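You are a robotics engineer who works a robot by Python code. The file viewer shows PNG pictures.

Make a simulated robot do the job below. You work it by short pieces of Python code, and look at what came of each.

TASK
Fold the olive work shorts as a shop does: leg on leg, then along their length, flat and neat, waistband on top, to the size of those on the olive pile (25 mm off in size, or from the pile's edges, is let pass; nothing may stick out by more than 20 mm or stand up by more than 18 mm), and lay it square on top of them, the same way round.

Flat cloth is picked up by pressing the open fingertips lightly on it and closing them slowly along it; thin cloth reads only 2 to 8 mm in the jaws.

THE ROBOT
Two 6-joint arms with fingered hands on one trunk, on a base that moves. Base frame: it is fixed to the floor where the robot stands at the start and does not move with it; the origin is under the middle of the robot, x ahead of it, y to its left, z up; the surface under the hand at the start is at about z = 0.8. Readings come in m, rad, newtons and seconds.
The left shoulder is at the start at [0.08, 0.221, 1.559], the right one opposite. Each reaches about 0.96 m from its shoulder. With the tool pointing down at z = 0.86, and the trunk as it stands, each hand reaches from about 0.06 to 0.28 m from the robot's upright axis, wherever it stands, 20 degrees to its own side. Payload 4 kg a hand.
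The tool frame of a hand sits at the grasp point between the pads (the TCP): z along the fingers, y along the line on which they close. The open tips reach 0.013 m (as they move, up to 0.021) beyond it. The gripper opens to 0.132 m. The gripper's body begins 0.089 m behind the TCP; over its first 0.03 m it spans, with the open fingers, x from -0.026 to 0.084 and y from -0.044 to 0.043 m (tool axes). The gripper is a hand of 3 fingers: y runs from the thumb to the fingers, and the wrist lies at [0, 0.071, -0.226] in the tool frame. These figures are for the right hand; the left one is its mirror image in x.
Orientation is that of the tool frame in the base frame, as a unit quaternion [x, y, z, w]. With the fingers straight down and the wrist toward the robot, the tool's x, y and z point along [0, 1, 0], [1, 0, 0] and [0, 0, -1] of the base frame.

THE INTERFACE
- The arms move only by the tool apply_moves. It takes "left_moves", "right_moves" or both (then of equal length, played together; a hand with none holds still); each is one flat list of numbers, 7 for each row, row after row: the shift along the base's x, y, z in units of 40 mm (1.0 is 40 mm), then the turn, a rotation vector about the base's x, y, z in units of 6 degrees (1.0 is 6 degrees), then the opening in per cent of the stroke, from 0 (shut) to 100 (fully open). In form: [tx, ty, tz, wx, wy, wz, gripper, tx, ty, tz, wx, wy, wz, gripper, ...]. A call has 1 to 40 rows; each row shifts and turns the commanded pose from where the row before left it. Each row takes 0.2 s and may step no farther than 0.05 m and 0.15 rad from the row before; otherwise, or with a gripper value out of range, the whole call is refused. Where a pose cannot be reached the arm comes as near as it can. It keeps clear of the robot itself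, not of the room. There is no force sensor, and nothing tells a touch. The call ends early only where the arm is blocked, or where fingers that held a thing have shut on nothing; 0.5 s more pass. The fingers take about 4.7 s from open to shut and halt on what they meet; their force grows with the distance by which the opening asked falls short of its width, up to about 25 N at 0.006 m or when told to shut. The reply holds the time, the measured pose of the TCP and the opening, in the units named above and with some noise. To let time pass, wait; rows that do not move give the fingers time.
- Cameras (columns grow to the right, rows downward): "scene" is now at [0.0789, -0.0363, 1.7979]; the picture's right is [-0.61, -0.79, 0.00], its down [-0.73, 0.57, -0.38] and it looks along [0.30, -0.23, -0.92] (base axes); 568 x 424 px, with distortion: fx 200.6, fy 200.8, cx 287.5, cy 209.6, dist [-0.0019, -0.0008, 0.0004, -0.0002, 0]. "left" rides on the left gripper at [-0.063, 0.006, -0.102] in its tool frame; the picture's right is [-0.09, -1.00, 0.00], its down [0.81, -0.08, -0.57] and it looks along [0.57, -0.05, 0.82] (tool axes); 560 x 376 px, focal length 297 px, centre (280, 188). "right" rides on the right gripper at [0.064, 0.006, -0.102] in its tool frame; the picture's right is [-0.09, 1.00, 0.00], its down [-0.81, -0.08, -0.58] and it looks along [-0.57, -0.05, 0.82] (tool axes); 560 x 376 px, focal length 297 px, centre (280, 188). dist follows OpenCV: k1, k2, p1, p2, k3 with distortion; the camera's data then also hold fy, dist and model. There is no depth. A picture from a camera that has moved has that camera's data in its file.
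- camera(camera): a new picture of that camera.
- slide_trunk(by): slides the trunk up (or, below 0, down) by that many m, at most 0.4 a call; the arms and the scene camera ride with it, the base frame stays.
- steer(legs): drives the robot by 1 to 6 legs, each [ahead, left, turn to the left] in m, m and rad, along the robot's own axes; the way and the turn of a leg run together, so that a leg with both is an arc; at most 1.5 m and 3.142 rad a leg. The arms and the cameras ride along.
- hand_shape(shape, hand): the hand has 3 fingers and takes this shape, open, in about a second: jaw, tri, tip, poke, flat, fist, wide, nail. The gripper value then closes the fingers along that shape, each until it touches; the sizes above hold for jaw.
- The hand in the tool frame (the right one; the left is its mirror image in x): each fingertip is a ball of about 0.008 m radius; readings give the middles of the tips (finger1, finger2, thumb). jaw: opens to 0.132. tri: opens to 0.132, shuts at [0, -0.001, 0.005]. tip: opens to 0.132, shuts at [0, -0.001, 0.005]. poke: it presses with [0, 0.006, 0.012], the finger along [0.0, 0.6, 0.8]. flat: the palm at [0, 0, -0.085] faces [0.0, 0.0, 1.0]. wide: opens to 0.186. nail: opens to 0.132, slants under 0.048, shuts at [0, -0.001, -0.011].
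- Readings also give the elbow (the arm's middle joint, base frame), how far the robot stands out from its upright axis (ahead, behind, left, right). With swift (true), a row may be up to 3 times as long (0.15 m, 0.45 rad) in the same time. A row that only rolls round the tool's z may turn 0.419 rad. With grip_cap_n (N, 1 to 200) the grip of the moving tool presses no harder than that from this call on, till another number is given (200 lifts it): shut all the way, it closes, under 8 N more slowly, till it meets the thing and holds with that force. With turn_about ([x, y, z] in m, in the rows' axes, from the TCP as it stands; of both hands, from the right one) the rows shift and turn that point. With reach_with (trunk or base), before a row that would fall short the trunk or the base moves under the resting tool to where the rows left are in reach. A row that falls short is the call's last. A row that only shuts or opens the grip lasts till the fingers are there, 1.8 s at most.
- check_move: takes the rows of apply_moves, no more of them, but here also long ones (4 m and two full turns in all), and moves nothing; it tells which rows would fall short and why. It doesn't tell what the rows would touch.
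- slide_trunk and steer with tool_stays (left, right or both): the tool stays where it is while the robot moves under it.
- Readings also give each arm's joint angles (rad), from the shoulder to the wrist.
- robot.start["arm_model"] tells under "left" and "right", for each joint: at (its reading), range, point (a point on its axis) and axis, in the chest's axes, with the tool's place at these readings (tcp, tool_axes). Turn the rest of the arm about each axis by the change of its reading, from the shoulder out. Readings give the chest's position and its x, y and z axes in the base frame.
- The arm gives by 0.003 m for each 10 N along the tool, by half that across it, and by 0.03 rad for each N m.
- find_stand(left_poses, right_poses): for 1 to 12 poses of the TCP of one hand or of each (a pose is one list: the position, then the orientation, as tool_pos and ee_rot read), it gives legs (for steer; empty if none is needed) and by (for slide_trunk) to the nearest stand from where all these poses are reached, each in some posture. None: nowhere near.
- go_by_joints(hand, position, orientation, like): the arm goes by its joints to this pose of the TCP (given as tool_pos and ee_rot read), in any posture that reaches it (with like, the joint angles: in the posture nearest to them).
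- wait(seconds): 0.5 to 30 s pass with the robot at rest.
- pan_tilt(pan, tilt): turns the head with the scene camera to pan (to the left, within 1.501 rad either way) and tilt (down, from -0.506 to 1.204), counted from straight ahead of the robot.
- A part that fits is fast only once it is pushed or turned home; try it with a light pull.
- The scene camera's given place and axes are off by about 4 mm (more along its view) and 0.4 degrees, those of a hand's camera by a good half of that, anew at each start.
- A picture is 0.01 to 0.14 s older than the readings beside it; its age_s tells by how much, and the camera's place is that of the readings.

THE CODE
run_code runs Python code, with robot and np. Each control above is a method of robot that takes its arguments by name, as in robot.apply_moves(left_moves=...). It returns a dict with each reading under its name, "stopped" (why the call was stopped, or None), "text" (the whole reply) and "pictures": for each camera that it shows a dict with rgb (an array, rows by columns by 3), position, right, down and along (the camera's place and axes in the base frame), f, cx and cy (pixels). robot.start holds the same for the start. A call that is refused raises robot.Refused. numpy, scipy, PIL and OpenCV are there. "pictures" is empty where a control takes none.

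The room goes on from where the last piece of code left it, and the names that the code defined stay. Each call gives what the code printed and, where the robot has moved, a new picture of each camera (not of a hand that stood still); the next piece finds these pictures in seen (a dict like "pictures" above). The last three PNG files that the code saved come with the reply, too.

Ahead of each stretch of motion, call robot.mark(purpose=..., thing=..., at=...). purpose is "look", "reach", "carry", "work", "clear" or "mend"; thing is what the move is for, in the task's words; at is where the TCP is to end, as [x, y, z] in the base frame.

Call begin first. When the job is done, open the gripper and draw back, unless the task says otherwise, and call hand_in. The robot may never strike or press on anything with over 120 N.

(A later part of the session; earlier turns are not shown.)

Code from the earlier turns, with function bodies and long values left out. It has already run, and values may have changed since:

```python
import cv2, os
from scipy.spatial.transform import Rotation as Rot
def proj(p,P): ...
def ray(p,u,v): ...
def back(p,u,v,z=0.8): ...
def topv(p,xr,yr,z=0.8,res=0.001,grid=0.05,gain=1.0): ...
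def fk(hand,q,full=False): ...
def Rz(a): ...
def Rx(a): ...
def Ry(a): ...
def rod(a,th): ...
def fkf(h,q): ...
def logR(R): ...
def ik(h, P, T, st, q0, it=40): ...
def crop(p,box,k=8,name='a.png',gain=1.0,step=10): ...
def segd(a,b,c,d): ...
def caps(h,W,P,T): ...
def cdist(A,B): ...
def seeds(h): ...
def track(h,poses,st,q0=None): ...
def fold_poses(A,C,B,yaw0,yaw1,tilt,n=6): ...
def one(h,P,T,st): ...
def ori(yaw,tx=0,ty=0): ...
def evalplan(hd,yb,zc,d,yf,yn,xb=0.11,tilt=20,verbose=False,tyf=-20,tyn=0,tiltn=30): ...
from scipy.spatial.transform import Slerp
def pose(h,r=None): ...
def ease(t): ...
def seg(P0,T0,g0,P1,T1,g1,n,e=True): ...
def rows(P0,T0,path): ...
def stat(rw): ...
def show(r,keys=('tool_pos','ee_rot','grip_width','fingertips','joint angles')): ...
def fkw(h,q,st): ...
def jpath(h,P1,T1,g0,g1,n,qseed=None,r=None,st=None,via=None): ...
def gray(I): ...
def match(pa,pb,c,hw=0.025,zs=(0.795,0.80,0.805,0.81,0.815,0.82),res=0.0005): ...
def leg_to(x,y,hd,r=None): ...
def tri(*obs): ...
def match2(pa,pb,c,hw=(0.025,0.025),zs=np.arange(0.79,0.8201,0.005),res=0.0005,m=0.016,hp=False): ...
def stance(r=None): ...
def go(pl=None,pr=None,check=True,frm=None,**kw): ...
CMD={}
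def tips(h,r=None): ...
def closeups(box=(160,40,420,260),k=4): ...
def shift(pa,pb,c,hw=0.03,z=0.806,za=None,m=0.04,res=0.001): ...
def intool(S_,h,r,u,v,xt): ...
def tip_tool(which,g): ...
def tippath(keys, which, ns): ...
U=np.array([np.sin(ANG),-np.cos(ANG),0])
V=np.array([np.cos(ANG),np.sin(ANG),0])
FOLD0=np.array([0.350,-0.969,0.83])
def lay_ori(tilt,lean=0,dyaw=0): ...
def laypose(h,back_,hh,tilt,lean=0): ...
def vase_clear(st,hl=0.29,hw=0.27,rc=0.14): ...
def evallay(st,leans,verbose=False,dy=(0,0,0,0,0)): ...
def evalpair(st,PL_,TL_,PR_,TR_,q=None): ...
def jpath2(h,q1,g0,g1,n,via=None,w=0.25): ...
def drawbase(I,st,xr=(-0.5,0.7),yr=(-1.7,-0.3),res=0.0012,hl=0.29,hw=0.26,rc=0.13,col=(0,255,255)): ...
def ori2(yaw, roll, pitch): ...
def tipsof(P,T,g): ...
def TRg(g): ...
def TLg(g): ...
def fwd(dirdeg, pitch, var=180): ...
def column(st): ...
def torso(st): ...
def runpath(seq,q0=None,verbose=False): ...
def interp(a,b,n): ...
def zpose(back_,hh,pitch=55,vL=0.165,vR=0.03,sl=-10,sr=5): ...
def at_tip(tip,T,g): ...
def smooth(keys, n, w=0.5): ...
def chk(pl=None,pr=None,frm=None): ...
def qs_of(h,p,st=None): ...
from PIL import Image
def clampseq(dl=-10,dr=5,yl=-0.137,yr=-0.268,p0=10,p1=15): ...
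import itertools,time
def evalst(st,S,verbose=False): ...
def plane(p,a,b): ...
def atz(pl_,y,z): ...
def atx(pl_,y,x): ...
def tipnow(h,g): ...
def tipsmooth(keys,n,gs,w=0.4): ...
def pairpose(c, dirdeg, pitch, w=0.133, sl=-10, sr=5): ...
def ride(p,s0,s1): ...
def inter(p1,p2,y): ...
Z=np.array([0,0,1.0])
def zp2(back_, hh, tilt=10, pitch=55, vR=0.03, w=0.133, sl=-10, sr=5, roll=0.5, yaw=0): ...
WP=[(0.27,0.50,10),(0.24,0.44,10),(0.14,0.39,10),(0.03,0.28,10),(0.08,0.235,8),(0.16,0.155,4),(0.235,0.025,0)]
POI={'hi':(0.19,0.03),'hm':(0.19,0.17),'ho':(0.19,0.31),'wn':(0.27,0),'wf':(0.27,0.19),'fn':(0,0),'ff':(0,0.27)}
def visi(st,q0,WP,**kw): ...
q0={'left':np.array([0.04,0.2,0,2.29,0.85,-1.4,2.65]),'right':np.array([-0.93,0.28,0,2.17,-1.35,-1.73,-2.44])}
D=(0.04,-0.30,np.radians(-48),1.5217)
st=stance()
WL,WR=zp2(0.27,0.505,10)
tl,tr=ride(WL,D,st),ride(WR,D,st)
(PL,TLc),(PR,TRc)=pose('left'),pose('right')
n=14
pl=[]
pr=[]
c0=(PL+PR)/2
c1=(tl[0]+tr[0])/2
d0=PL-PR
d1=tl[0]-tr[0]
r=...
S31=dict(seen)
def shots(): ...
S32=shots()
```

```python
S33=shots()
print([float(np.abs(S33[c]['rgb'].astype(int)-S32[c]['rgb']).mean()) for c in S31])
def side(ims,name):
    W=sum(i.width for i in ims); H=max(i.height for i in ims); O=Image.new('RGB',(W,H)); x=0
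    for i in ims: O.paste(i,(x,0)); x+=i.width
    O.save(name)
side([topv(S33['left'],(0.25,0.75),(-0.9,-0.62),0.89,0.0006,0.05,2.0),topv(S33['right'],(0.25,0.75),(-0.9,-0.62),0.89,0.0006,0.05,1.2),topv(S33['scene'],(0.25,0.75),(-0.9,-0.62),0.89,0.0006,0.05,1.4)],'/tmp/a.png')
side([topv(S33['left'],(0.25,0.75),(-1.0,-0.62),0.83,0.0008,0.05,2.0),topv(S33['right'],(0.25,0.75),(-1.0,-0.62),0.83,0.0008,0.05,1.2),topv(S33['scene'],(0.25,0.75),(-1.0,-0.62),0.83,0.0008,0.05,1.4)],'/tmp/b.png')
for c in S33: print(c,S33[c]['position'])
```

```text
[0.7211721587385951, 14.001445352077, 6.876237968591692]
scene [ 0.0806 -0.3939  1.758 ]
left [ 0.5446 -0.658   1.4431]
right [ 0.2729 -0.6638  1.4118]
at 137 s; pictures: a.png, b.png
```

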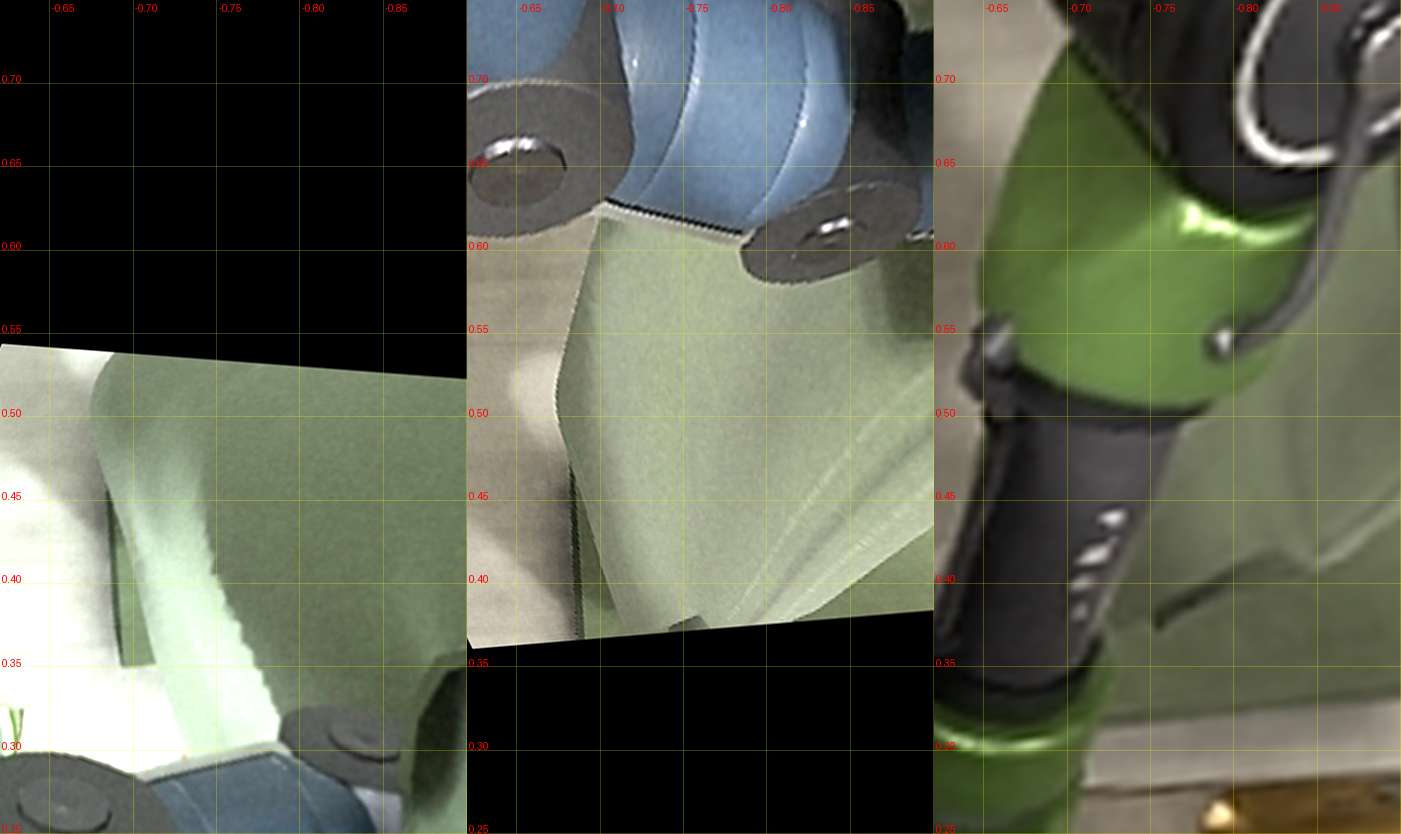

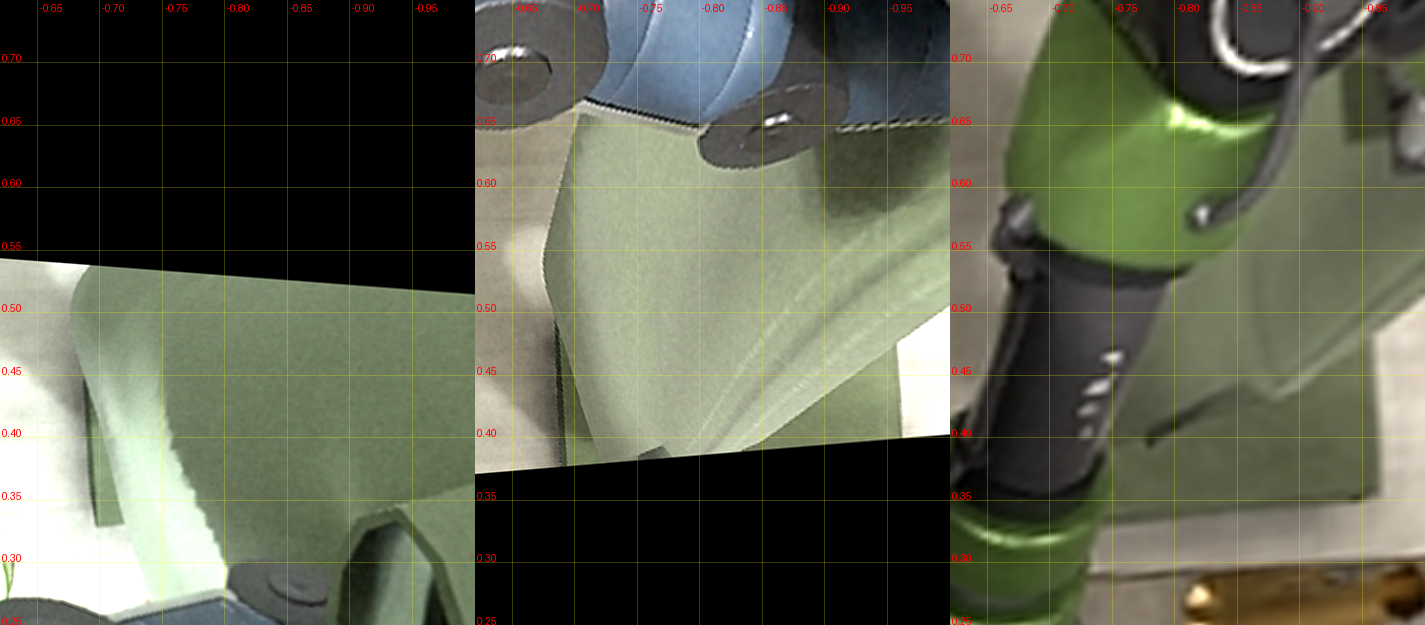

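```python
seqp=[]
for i in range(8):
    r=robot.camera(camera='right'); seqp.append((r.get('clock'),r['pictures']['right'])); time.sleep(0.1)
print([c for c,_ in seqp])
side([topv(p,(0.34,0.66),(-0.8,-0.64),0.89,0.001,0.05,1.2) for _,p in seqp],'/tmp/a.png')
seqs=[]
for i in range(6):
    r=robot.camera(camera='scene'); seqs.append(r['pictures']['scene']); time.sleep(0.1)
side([Image.fromarray(p['rgb']).crop((190,150,245,220)).resize((220,280),Image.BICUBIC) for p in seqs],'/tmp/b.png')
```

```text
[None, None, None, None, None, None, None, None]
at 137 s; pictures: a.png, b.png
```

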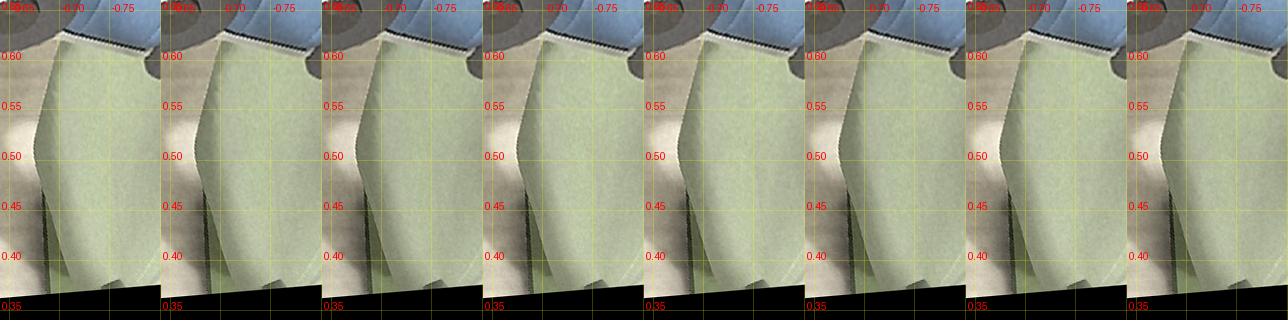

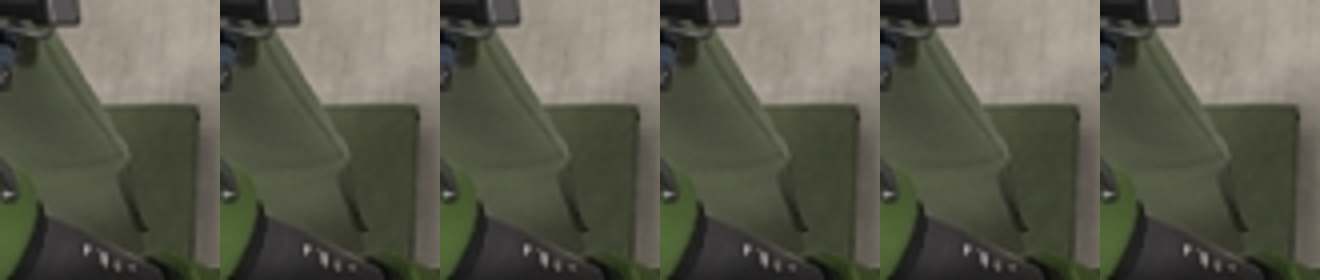

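```python
S34=shots()
def avg(cam,n=6):
    ps=[robot.camera(camera=cam)['pictures'][cam] for _ in range(n)]
    p=dict(ps[0]); p['rgb']=np.mean([q['rgb'].astype(float) for q in ps],0).round().astype(np.uint8); return p
S34['scene']=avg('scene')
crop(S34['scene'],(170,140,250,230),11,'/tmp/a.png',1.8,10)
crop(S34['right'],(340,0,510,130),6,'/tmp/b.png',1.2,10)
crop(S34['left'],(0,0,560,376),2,'/tmp/c.png',1.8,40)
```

```text
at 137 s; pictures: a.png, b.png, c.png
```

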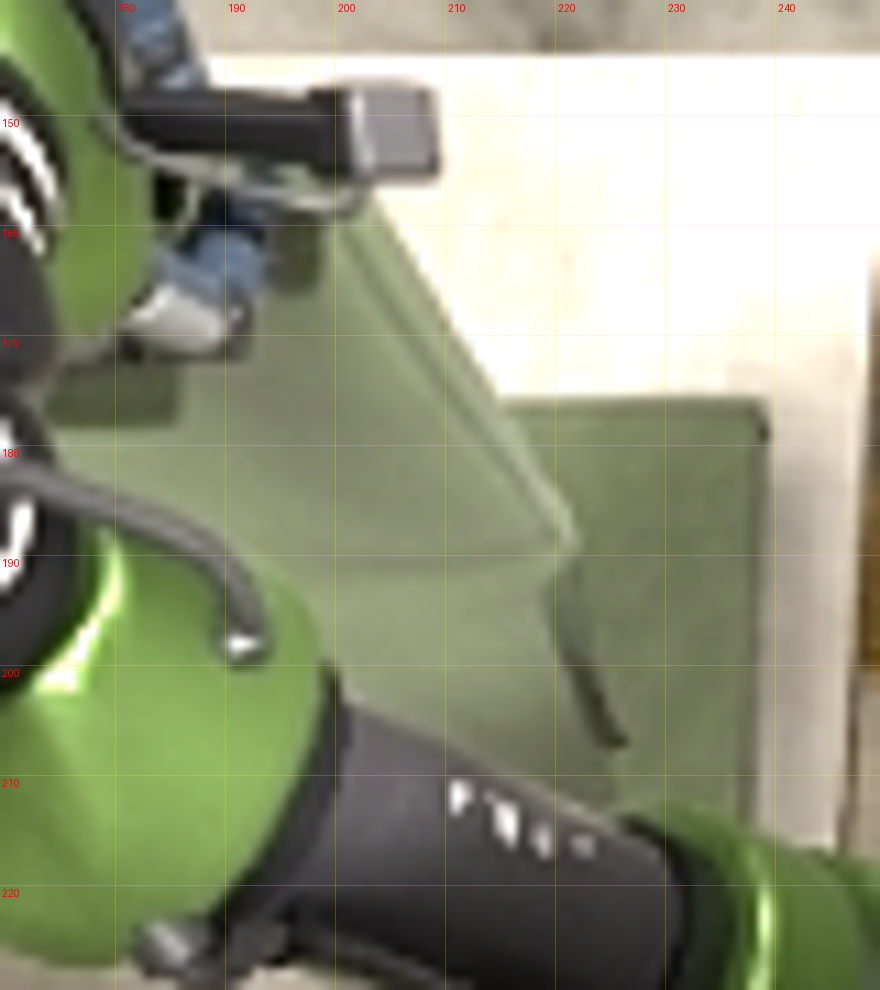

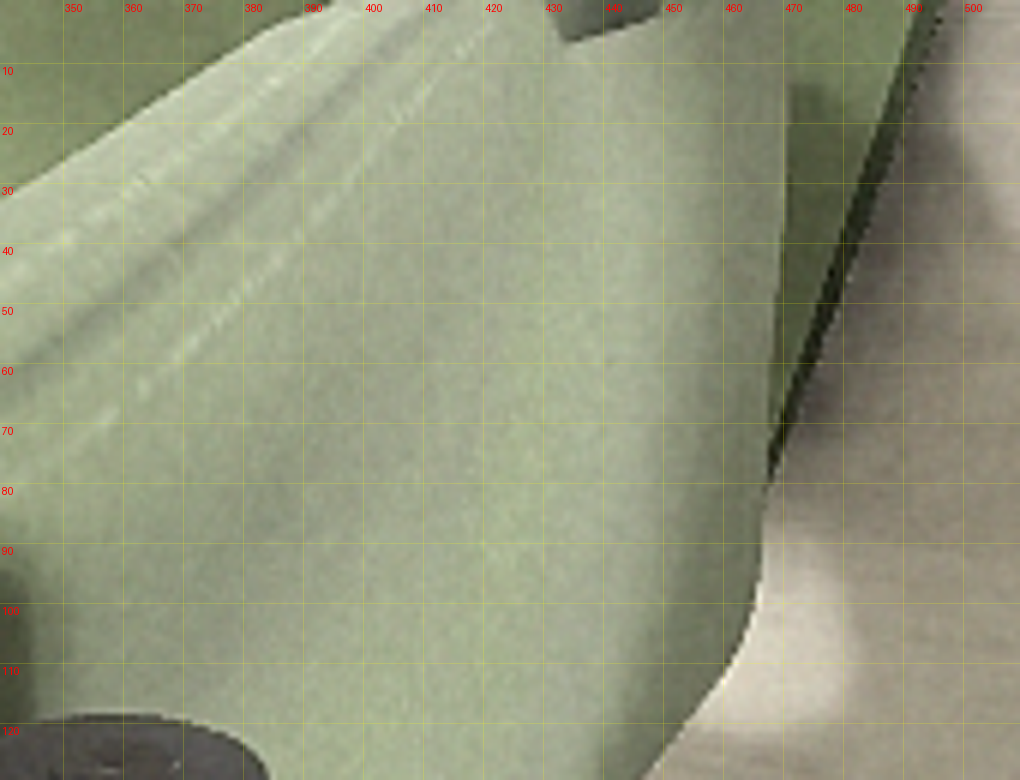

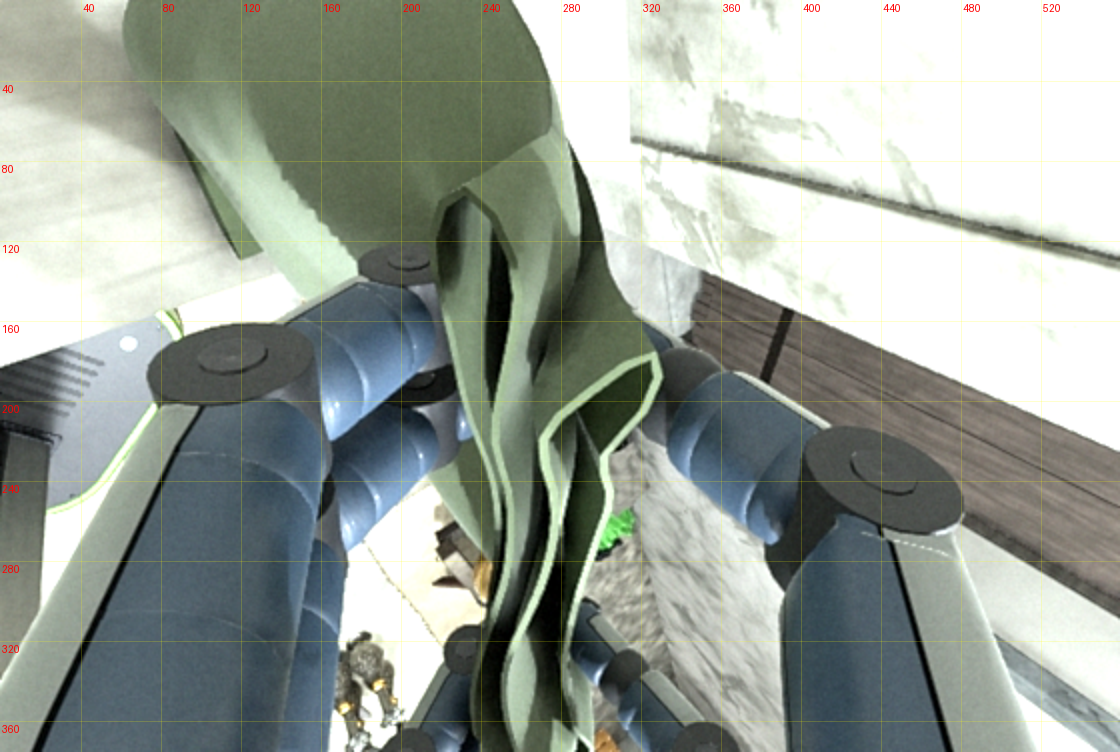

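```python
s,l,r_=S34['scene'],S34['left'],S34['right']
print('crotch',tri((s,218.8,193.5),(r_,433.5,6.5)))
def uvz(X): X=np.array(X); return np.round([-(X-FOLD0)@U,(X-FOLD0)@V,X[2]],3)
for nm,uv in [('crotch bulge',(222,188.5)),('A hem inner',(226.3,207.2)),('B inseam',(225.5,213)),('cf',(203,157)),('cf',(214.5,176))]:
    d=ray(s,*uv); o=np.array(s['position']); print(nm,[np.round(o+d*(y-o[1])/d[1],3).tolist() for y in(-0.72,-0.735,-0.75,-0.765)])
print('pile fold near',back(s,238.7,176.3,0.828),uvz(back(s,238.7,176.3,0.828)),'near edge',uvz(back(s,237.3,214,0.828)),'fold',uvz(back(s,215,176,0.825)))
print('pile waist near (left cam)',uvz(back(l,120,129,0.828)),uvz(back(l,135,124,0.828)))
print('pile waist (right cam)',uvz(back(r_,492,0,0.828)),uvz(back(r_,467,75,0.828)),'fold',uvz(back(r_,325,2,0.822)),uvz(back(r_,324.5,42,0.822)))
for h in('left','right'): print(h,uvz(pose(h)[0]))
```

```text
crotch (array([ 0.3383, -0.7207,  1.0984]), [[0.2, -0.1], [0.1, 0.7]])
crotch bulge [[0.315, -0.72, 1.139], [0.326, -0.735, 1.111], [0.337, -0.75, 1.082], [0.347, -0.765, 1.054]]
A hem inner [[0.346, -0.72, 0.971], [0.358, -0.735, 0.935], [0.37, -0.75, 0.899], [0.382, -0.765, 0.863]]
B inseam [[0.369, -0.72, 0.902], [0.382, -0.735, 0.862], [0.395, -0.75, 0.823], [0.408, -0.765, 0.783]]
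cf [[0.315, -0.72, 1.315], [0.325, -0.735, 1.294], [0.336, -0.75, 1.274], [0.347, -0.765, 1.254]]
cf [[0.315, -0.72, 1.22], [0.325, -0.735, 1.195], [0.336, -0.75, 1.171], [0.347, -0.765, 1.146]]
pile fold near [ 0.35556136 -0.96156303  0.828     ] [0.007 0.006 0.828] near edge [0.224 0.001 0.828] fold [-0.001  0.134  0.825]
pile waist near (left cam) [ 0.272 -0.001  0.828] [ 0.243 -0.001  0.828]
pile waist (right cam) [0.272 0.048 0.828] [0.271 0.157 0.828] fold [-0.001  0.056  0.822] [-0.002  0.127  0.822]
left [0.245 0.149 1.359]
right [0.251 0.017 1.337]
at 137 s; pictures: none, as the robot has not moved
```

```python
def zpath(keys,n,w=0.5,g=0,start=None):
    # keys: dicts for zp2
    ks=[zp2(**k) for k in keys]; s0=start or (pose('left'),pose('right'))
    ks=[s0]+ks
    # common timing for both hands from the right one's way
    from scipy.interpolate import CubicSpline, PchipInterpolator
    Ps=np.array([np.r_[k[0][0],k[1][0]] for k in ks]); d=np.linalg.norm(np.diff(Ps,axis=0),axis=1)+1e-4; s_=np.r_[0,np.cumsum(d)]/d.sum(); s_[-1]=1
    t=np.arange(1,n+1)/n; t=np.clip((1-w)*t+w*t*t*(3-2*t),0,1)
    P=(CubicSpline(s_,Ps,bc_type='natural') if len(ks)>2 else PchipInterpolator(s_,Ps))(t)
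    Ts=[Slerp(s_,Rot.from_matrix([k[i][1] for k in ks]))(t).as_matrix() for i in(0,1)]
    return [(P[i,:3],Ts[0][i],g) for i in range(n)],[(P[i,3:],Ts[1][i],g) for i in range(n)]
pl,pr=zpath([dict(back_=0.232,hh=0.447,vR=0.014),dict(back_=0.197,hh=0.413,vR=0.013),dict(back_=0.15,hh=0.39,vR=0.013),dict(back_=0.11,hh=0.376,vR=0.013)],14)
for a,b in zip(pl,pr): print(uvz(a[0]),uvz(b[0]))
robot.mark(purpose='work',thing='olive work shorts: lay the legs on the olive pile',at=[float(x) for x in pr[-1][0]])
r=go(pl,pr)
```

```text
[0.245 0.148 1.35 ] [0.249 0.017 1.328]
[0.243 0.147 1.338] [0.247 0.016 1.316]
[0.241 0.146 1.325] [0.243 0.015 1.302]
[0.237 0.146 1.311] [0.238 0.014 1.288]
[0.229 0.145 1.296] [0.229 0.014 1.273]
[0.218 0.144 1.283] [0.218 0.013 1.259]
[0.204 0.144 1.271] [0.204 0.013 1.248]
[0.188 0.144 1.261] [0.188 0.013 1.238]
[0.172 0.144 1.252] [0.172 0.013 1.229]
[0.157 0.144 1.246] [0.157 0.013 1.223]
[0.142 0.144 1.24 ] [0.142 0.013 1.217]
[0.129 0.144 1.236] [0.129 0.013 1.213]
[0.118 0.144 1.232] [0.118 0.013 1.209]
[0.11  0.144 1.229] [0.11  0.013 1.206]
left (14, np.float64(0.0187), np.float64(0.007))
right (14, np.float64(0.0185), np.float64(0.008))
stopped None clock 141.0 base [0.0438, -0.3111, -0.874] chest [0.0562, -0.3134, 1.5208]
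left [0.4837, -0.8484, 1.2297] [0.062, 0.954, -0.293, 0.026] 0.0043 [[-0.012, 0.0102, 0.0047], [0.0128, 0.0091, 0.0051], [-0.0013, -0.0078, 0.0032]] [-0.236, 0.431, 0.0, 1.819, 0.592, -1.082, 2.573]
right [0.3534, -0.859, 1.206] [-0.062, 0.949, -0.302, 0.065] 0.0086 [[0.012, 0.0102, 0.004], [-0.0125, 0.0095, 0.004], [0.0003, -0.0081, 0.0013]] [-0.475, 0.216, 0.0, 2.039, -0.995, -1.312, -2.311]
at 141 s; pictures: scene, right, left
```

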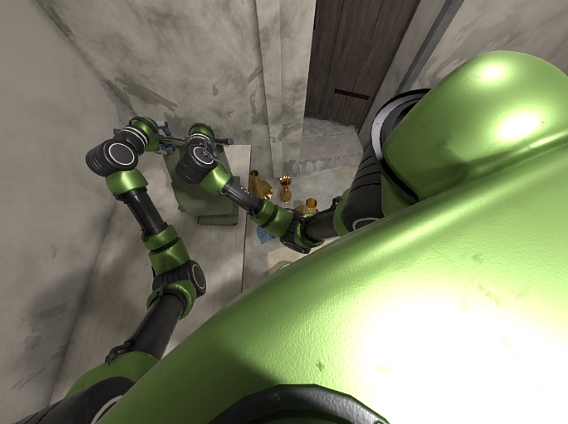

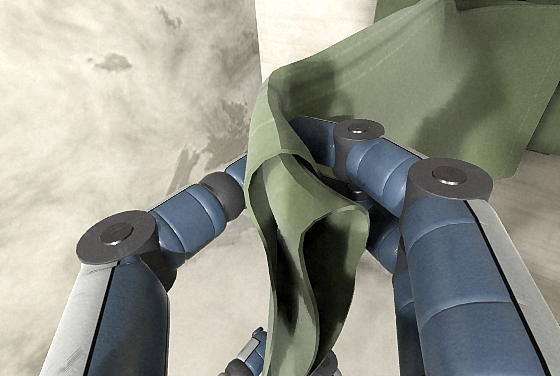

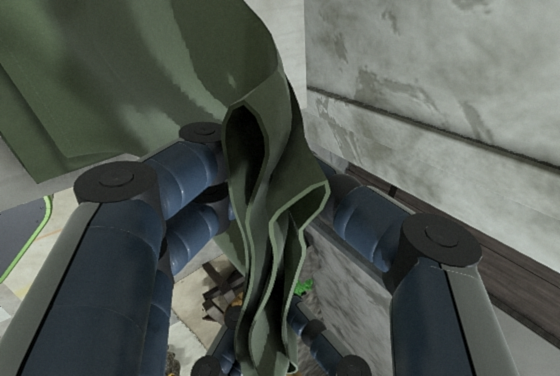

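```python
from PIL import ImageDraw
PILE=[(0.272,0.0),(0.272,0.192),(0.225,0.2),(0.2,0.225),(0.19,0.31),(0,0.275),(0,0),(0.272,0)]
def pilev(p,z=0.835,res=0.0008,gain=1.3,br=(-0.08,0.36),vr=(-0.06,0.38),outline=True):
    # picture: V up, back to the left
    bs=np.arange(br[1],br[0],-res); vs=np.arange(vr[1],vr[0],-res)
    B,Vv=np.meshgrid(bs,vs); X=FOLD0[None,None]-B[...,None]*U+Vv[...,None]*V; X[...,2]=z
    uv=np.nan_to_num(proj(p,X),nan=-99).astype(np.float32)
    im=cv2.remap(np.ascontiguousarray(p['rgb']),uv[...,0],uv[...,1],cv2.INTER_CUBIC)
    I=Image.fromarray(np.clip(im.astype(float)*gain,0,255).astype(np.uint8)); Dr=ImageDraw.Draw(I,'RGBA')
    for b in np.arange(np.ceil(br[0]/0.05)*0.05,br[1],0.05):
        c=(br[1]-b)/res; Dr.line([(c,0),(c,I.height)],fill=(255,255,0,45)); Dr.text((c+2,2),'%.2f'%b,fill=(255,0,0,255))
    for v in np.arange(np.ceil(vr[0]/0.05)*0.05,vr[1],0.05):
        c=(vr[1]-v)/res; Dr.line([(0,c),(I.width,c)],fill=(255,255,0,45)); Dr.text((2,c-10),'%.2f'%v,fill=(255,0,0,255))
    if outline: Dr.line([((br[1]-b)/res,(vr[1]-v)/res) for b,v in PILE],fill=(255,0,255,110))
    return I
S35=shots(); S35['scene']=avg('scene')
side([pilev(S35['scene'],gain=1.7),pilev(S35['left'],gain=1.9),pilev(S35['right'],gain=1.3)],'/tmp/a.png')
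crop(S35['scene'],(155,135,255,235),9,'/tmp/b.png',1.8,10)
```

```text
at 142 s; pictures: a.png, b.png
```

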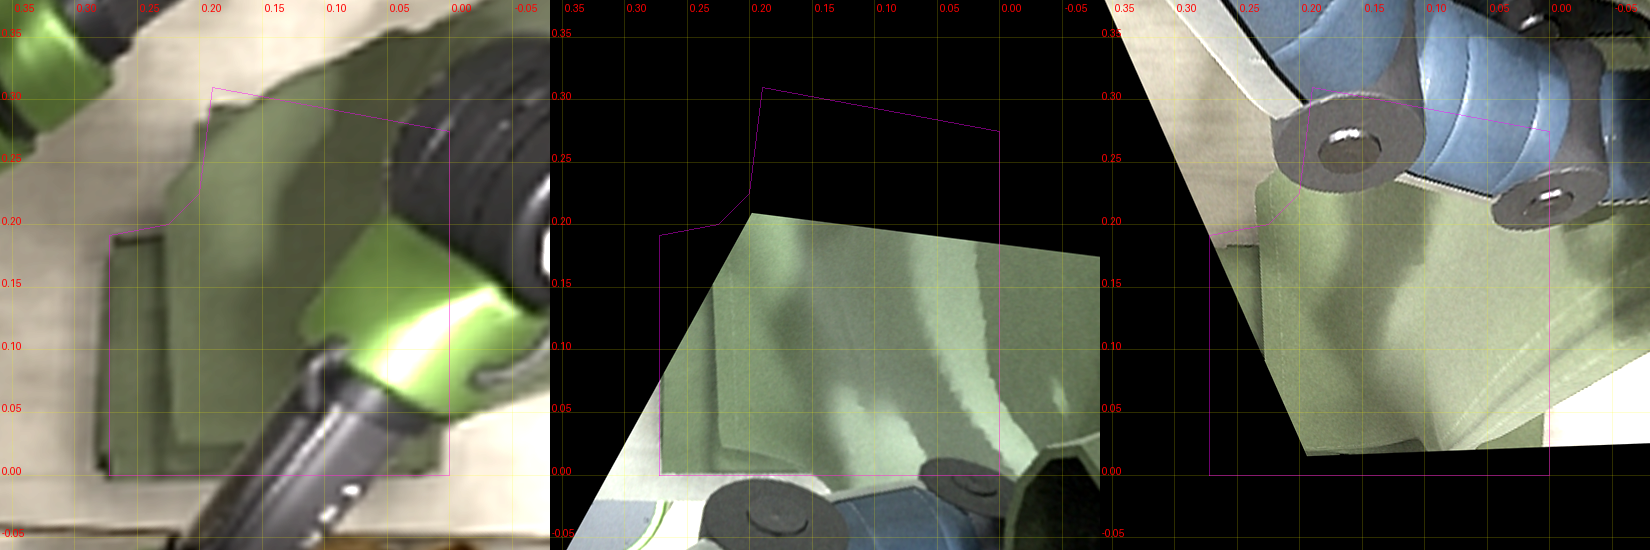

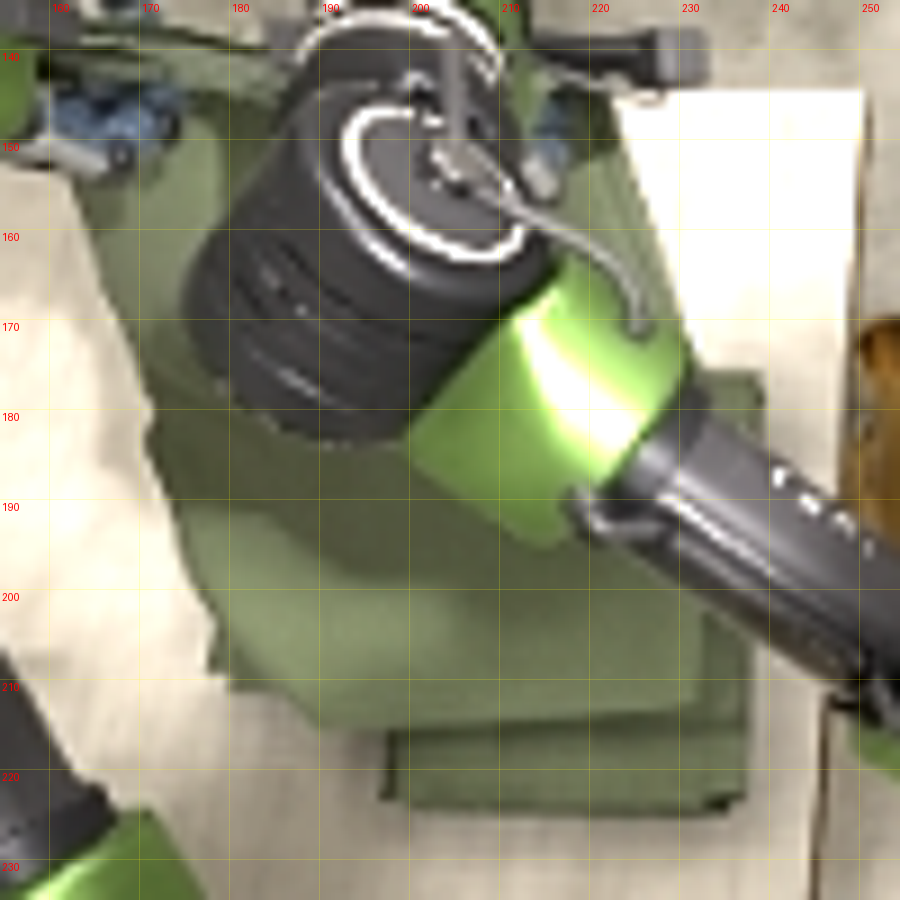

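```python
p=avg('scene',16)
def stretch(p,box,k,lo,hi,name):
    a=p['rgb'].astype(float); a=np.clip((a-lo)/(hi-lo),0,1)*255; q=dict(p); q['rgb']=a.astype(np.uint8); crop(q,box,k,name,1.0,10)
stretch(p,(165,178,215,228),18,30,130,'/tmp/a.png')
stretch(S35['right'],(400,0,560,200),5,60,190,'/tmp/b.png')
stretch(S35['left'],(0,0,200,200),5,30,130,'/tmp/c.png')
```

```text
at 142 s; pictures: a.png, b.png, c.png
```

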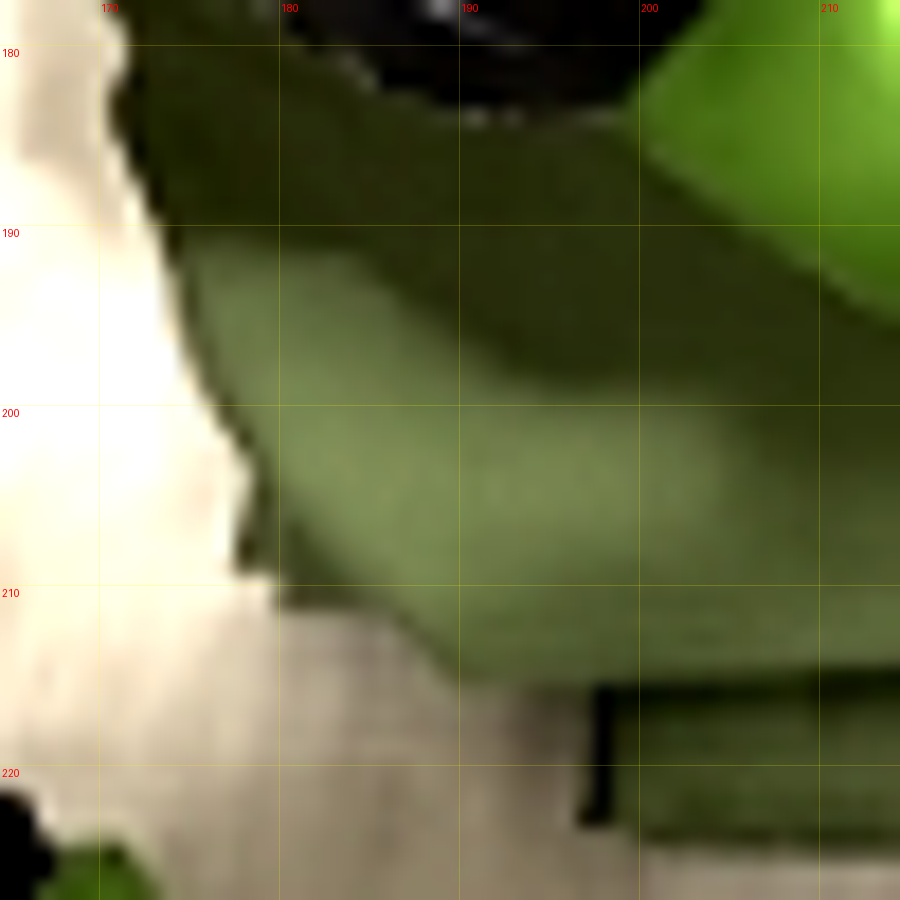

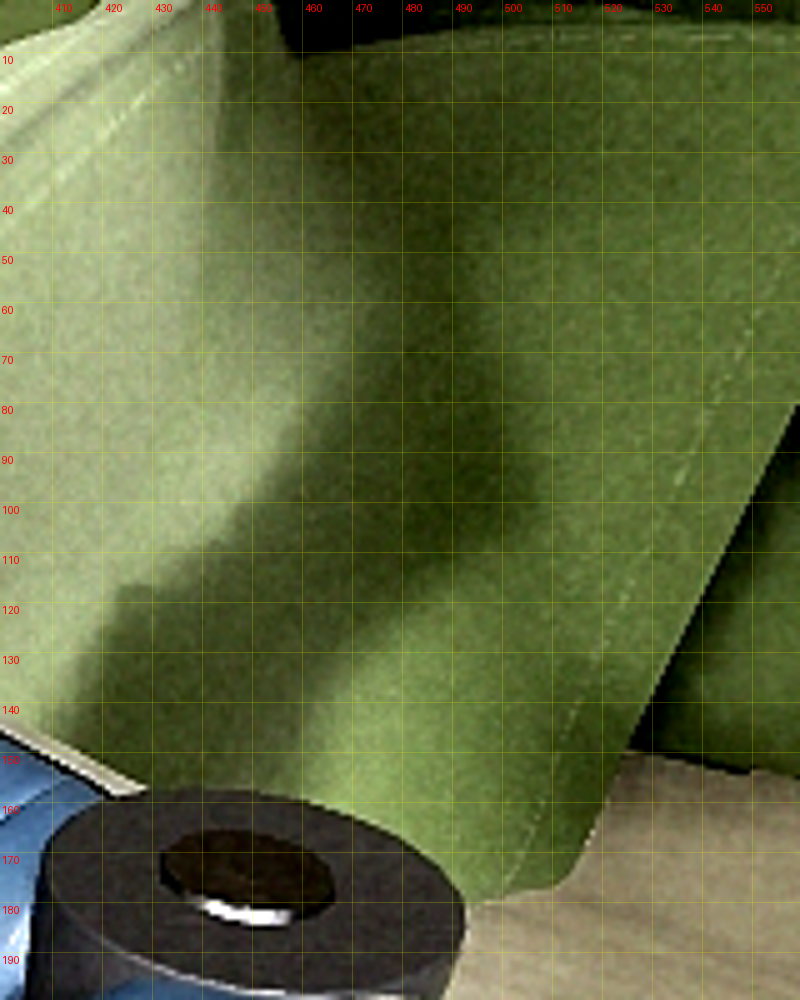

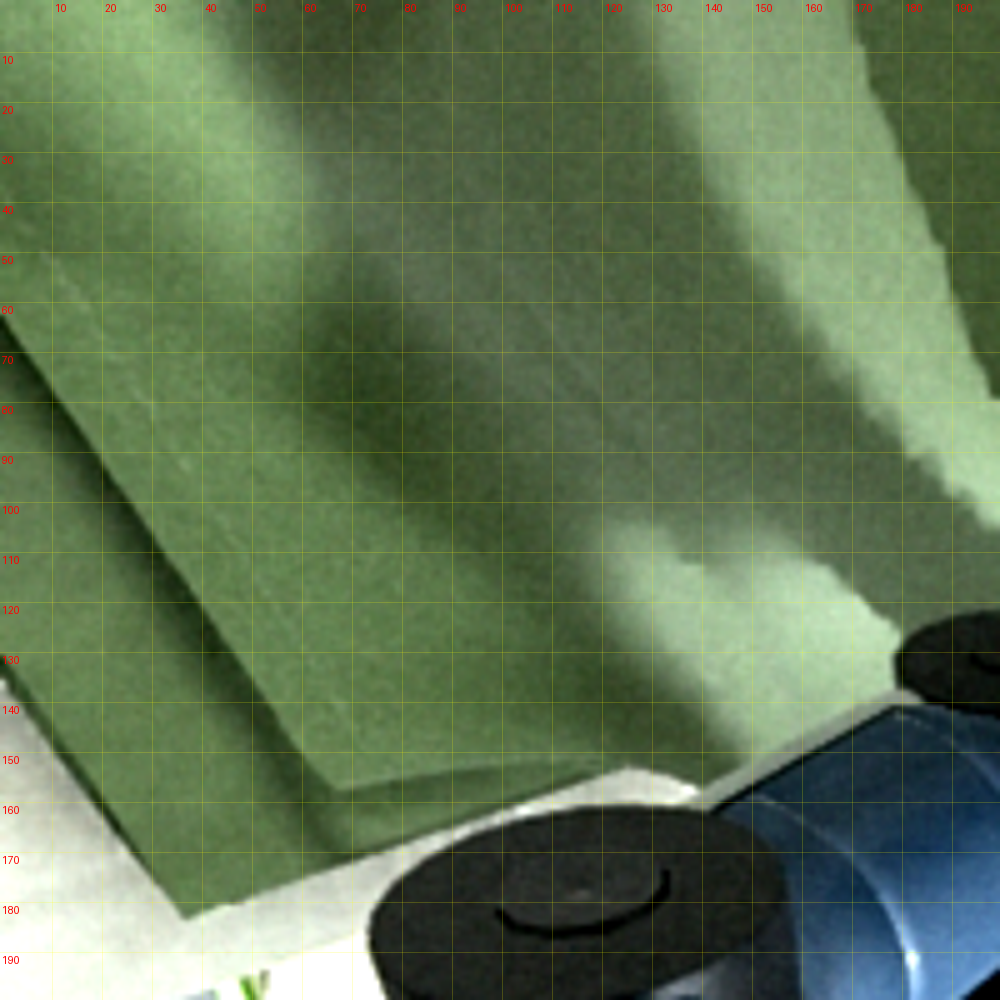

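```python
st=stance()
for pitch in(55,62,68):
  for b0 in (0.36,0.40,0.43):
    ks=[dict(back_=0.165,hh=0.425,vR=0.013),dict(back_=0.225,hh=0.478,vR=0.013,tilt=11),dict(back_=0.305,hh=0.495,vR=0.013,tilt=12,pitch=(55+pitch)/2),dict(back_=b0,hh=0.465,vR=0.013,tilt=12,pitch=pitch)]
    pl,pr=zpath(ks,18)
    m,q=runpath([(st,a[:2],b[:2]) for a,b in zip(pl,pr)])
    print(pitch,b0,m,np.round(q['left'],2),np.round(q['right'],2), chk(pl,pr)[:200])
```

```text
55 0.36 fail left at 17 [ 0.12  0.21  0.    2.57  0.84 -1.62  2.77] [ 0.1   0.24  0.    2.57  0.82 -1.63  2.78] [-1.1   0.31  0.    2.27 -1.46 -1.8  -2.45] every row is in reach
55 0.4 fail left at 14 [ 0.12  0.26  0.    2.57  0.85 -1.67  2.82] [ 0.08  0.3   0.    2.56  0.81 -1.66  2.83] [-1.08  0.35  0.    2.28 -1.46 -1.8  -2.51] left hand would fall short: row 15, 16, 17, 18 (row 15: joint 3 at its end (1 is at the shoulder); short by 0.009 m and 0.0 rad; the last pose is in r
55 0.43 fail left at 13 [ 0.14  0.27  0.    2.57  0.87 -1.69  2.83] [ 0.09  0.31  0.    2.57  0.82 -1.67  2.84] [-1.09  0.35  0.    2.28 -1.47 -1.8  -2.51] left hand would fall short: row 14, 15, 16, 17, 18 (row 14: joint 3 at its end (1 is at the shoulder); short by 0.016 m and 0.0 rad; the last pose is 
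62 0.36 {'mL': 0.0, 'mR': 0.12, 'el': 1.84, 'aa': 0.04, 'tor': 0.02, 'sing': 1.1} [ 0.06  0.3   0.    2.56  0.75 -1.77  2.82] [-1.07  0.34  0.    2.29 -1.37 -1.89 -2.49] every row is in reach
62 0.4 fail left at 14 [ 0.07  0.34  0.    2.57  0.78 -1.79  2.86] [ 0.04  0.37  0.    2.54  0.75 -1.77  2.86] [-1.04  0.38  0.    2.3  -1.39 -1.86 -2.55] left hand would fall short: row 16, 17, 18 (row 16: joint 3 at its end (1 is at the shoulder); short by 0.015 m and 0.0 rad; no clear posture reaches 
62 0.43 fail left at 13 [ 0.09  0.34  0.    2.57  0.81 -1.8   2.87] [ 0.05  0.37  0.    2.55  0.76 -1.78  2.87] [-1.05  0.39  0.    2.3  -1.4  -1.86 -2.55] left hand would fall short: row 14, 15, 16, 17, 18 (row 14: joint 3 at its end (1 is at the shoulder); short by 0.008 m and 0.0 rad; no clear posture 
68 0.36 {'mL': 0.03, 'mR': 0.04, 'el': 1.84, 'aa': 0.04, 'tor': 0.03, 'sing': 1.1} [ 0.    0.37  0.    2.53  0.68 -1.89  2.85] [-1.02  0.38  0.    2.3  -1.28 -1.97 -2.53] every row is in reach
68 0.4 fail left at 15 [ 0.06  0.37  0.    2.57  0.75 -1.91  2.88] [ 0.03  0.39  0.    2.55  0.73 -1.89  2.88] [-1.05  0.41  0.    2.3  -1.35 -1.95 -2.56] left hand would fall short: row 17, 18 (row 17: joint 3 at its end (1 is at the shoulder); short by 0.015 m and 0.017 rad; no clear posture reaches th
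68 0.43 fail left at 13 [ 0.05  0.4   0.    2.57  0.75 -1.9   2.9 ] [ 0.02  0.42  0.    2.53  0.72 -1.86  2.89] [-1.02  0.42  0.    2.3  -1.35 -1.91 -2.58] left hand would fall short: row 15, 16, 17, 18 (row 15: joint 3 at its end (1 is at the shoulder); short by 0.017 m and 0.017 rad; no clear posture re | right hand would fall short: row 18 (row 18: jo
at 142 s; pictures: scene
```

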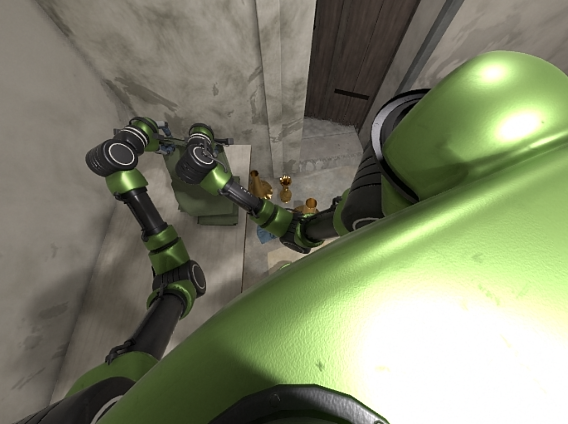

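```python
ks=[dict(back_=0.165,hh=0.425,vR=0.013),dict(back_=0.228,hh=0.477,vR=0.013,tilt=11,pitch=57),dict(back_=0.30,hh=0.487,vR=0.013,tilt=12,pitch=61),dict(back_=0.348,hh=0.45,vR=0.013,tilt=12,pitch=64)]
pl,pr=zpath(ks,20,w=0.7)
print(runpath([(st,a[:2],b[:2]) for a,b in zip(pl,pr)]))
robot.mark(purpose='mend',thing='olive work shorts: lift the rolled-under hem corner free',at=[float(x) for x in pr[-1][0]])
r=go(pl,pr,frm=dict(CMD))
```

```text
({'mL': 0.05, 'mR': 0.12, 'el': 1.83, 'aa': 0.04, 'tor': 0.03, 'sing': 1.09}, {'left': array([ 0.01385138,  0.287912  ,  0.        ,  2.51928777,  0.69295861,
       -1.75634418,  2.79549139]), 'right': array([-1.01919849,  0.31678596,  0.        ,  2.28806367, -1.30287237,
       -1.88941499, -2.4609864 ])})
left (20, np.float64(0.0204), np.float64(0.019))
right (20, np.float64(0.0201), np.float64(0.018))
stopped None clock 146.1 base [0.0438, -0.311, -0.874] chest [0.0565, -0.3127, 1.5208]
left [0.4653, -0.6107, 1.3085] [0.063, 0.973, -0.22, 0.038] 0.0043 [[-0.012, 0.0102, 0.0047], [0.0128, 0.0091, 0.0051], [-0.0013, -0.0078, 0.0032]] [0.014, 0.291, 0.0, 2.531, 0.698, -1.765, 2.796]
right [0.3365, -0.622, 1.2802] [-0.066, 0.969, -0.226, 0.068] 0.0079 [[0.012, 0.0096, 0.0052], [-0.0125, 0.0095, 0.004], [0.0003, -0.0081, 0.0013]] [-1.023, 0.316, 0.0, 2.292, -1.312, -1.887, -2.457]
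at 146 s; pictures: scene, right, left
```

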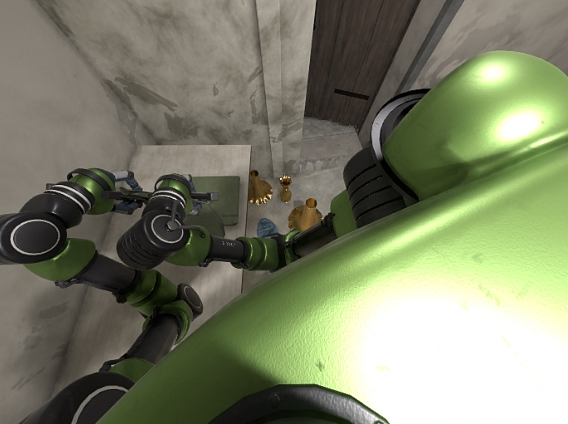

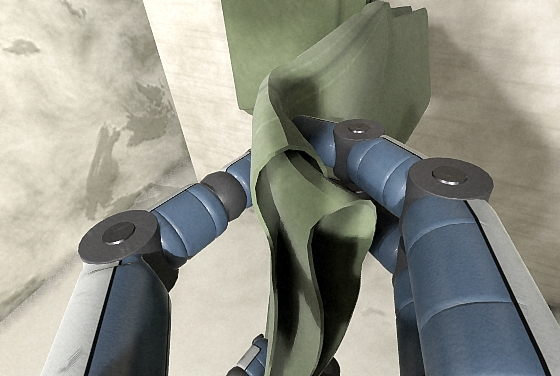

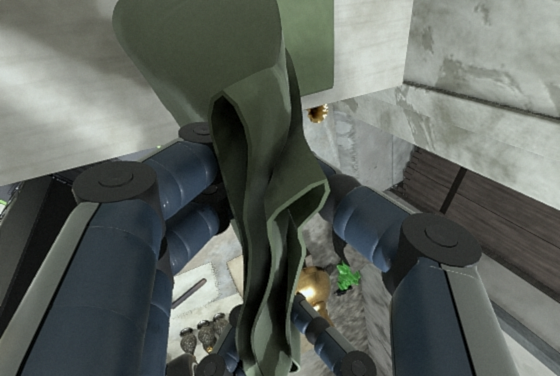

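```python
time.sleep(2)
S36=shots(); S36['scene']=avg('scene')
kw=dict(z=0.84,br=(0.05,0.49))
side([pilev(S36['scene'],gain=1.7,**kw),pilev(S36['left'],gain=1.9,**kw),pilev(S36['right'],gain=1.3,**kw)],'/tmp/a.png')
crop(S36['scene'],(120,165,250,285),8,'/tmp/b.png',1.8,10)
crop(S36['right'],(200,0,480,200),4,'/tmp/c.png',1.2,20)
```

```text
at 150 s; pictures: a.png, b.png, c.png
```

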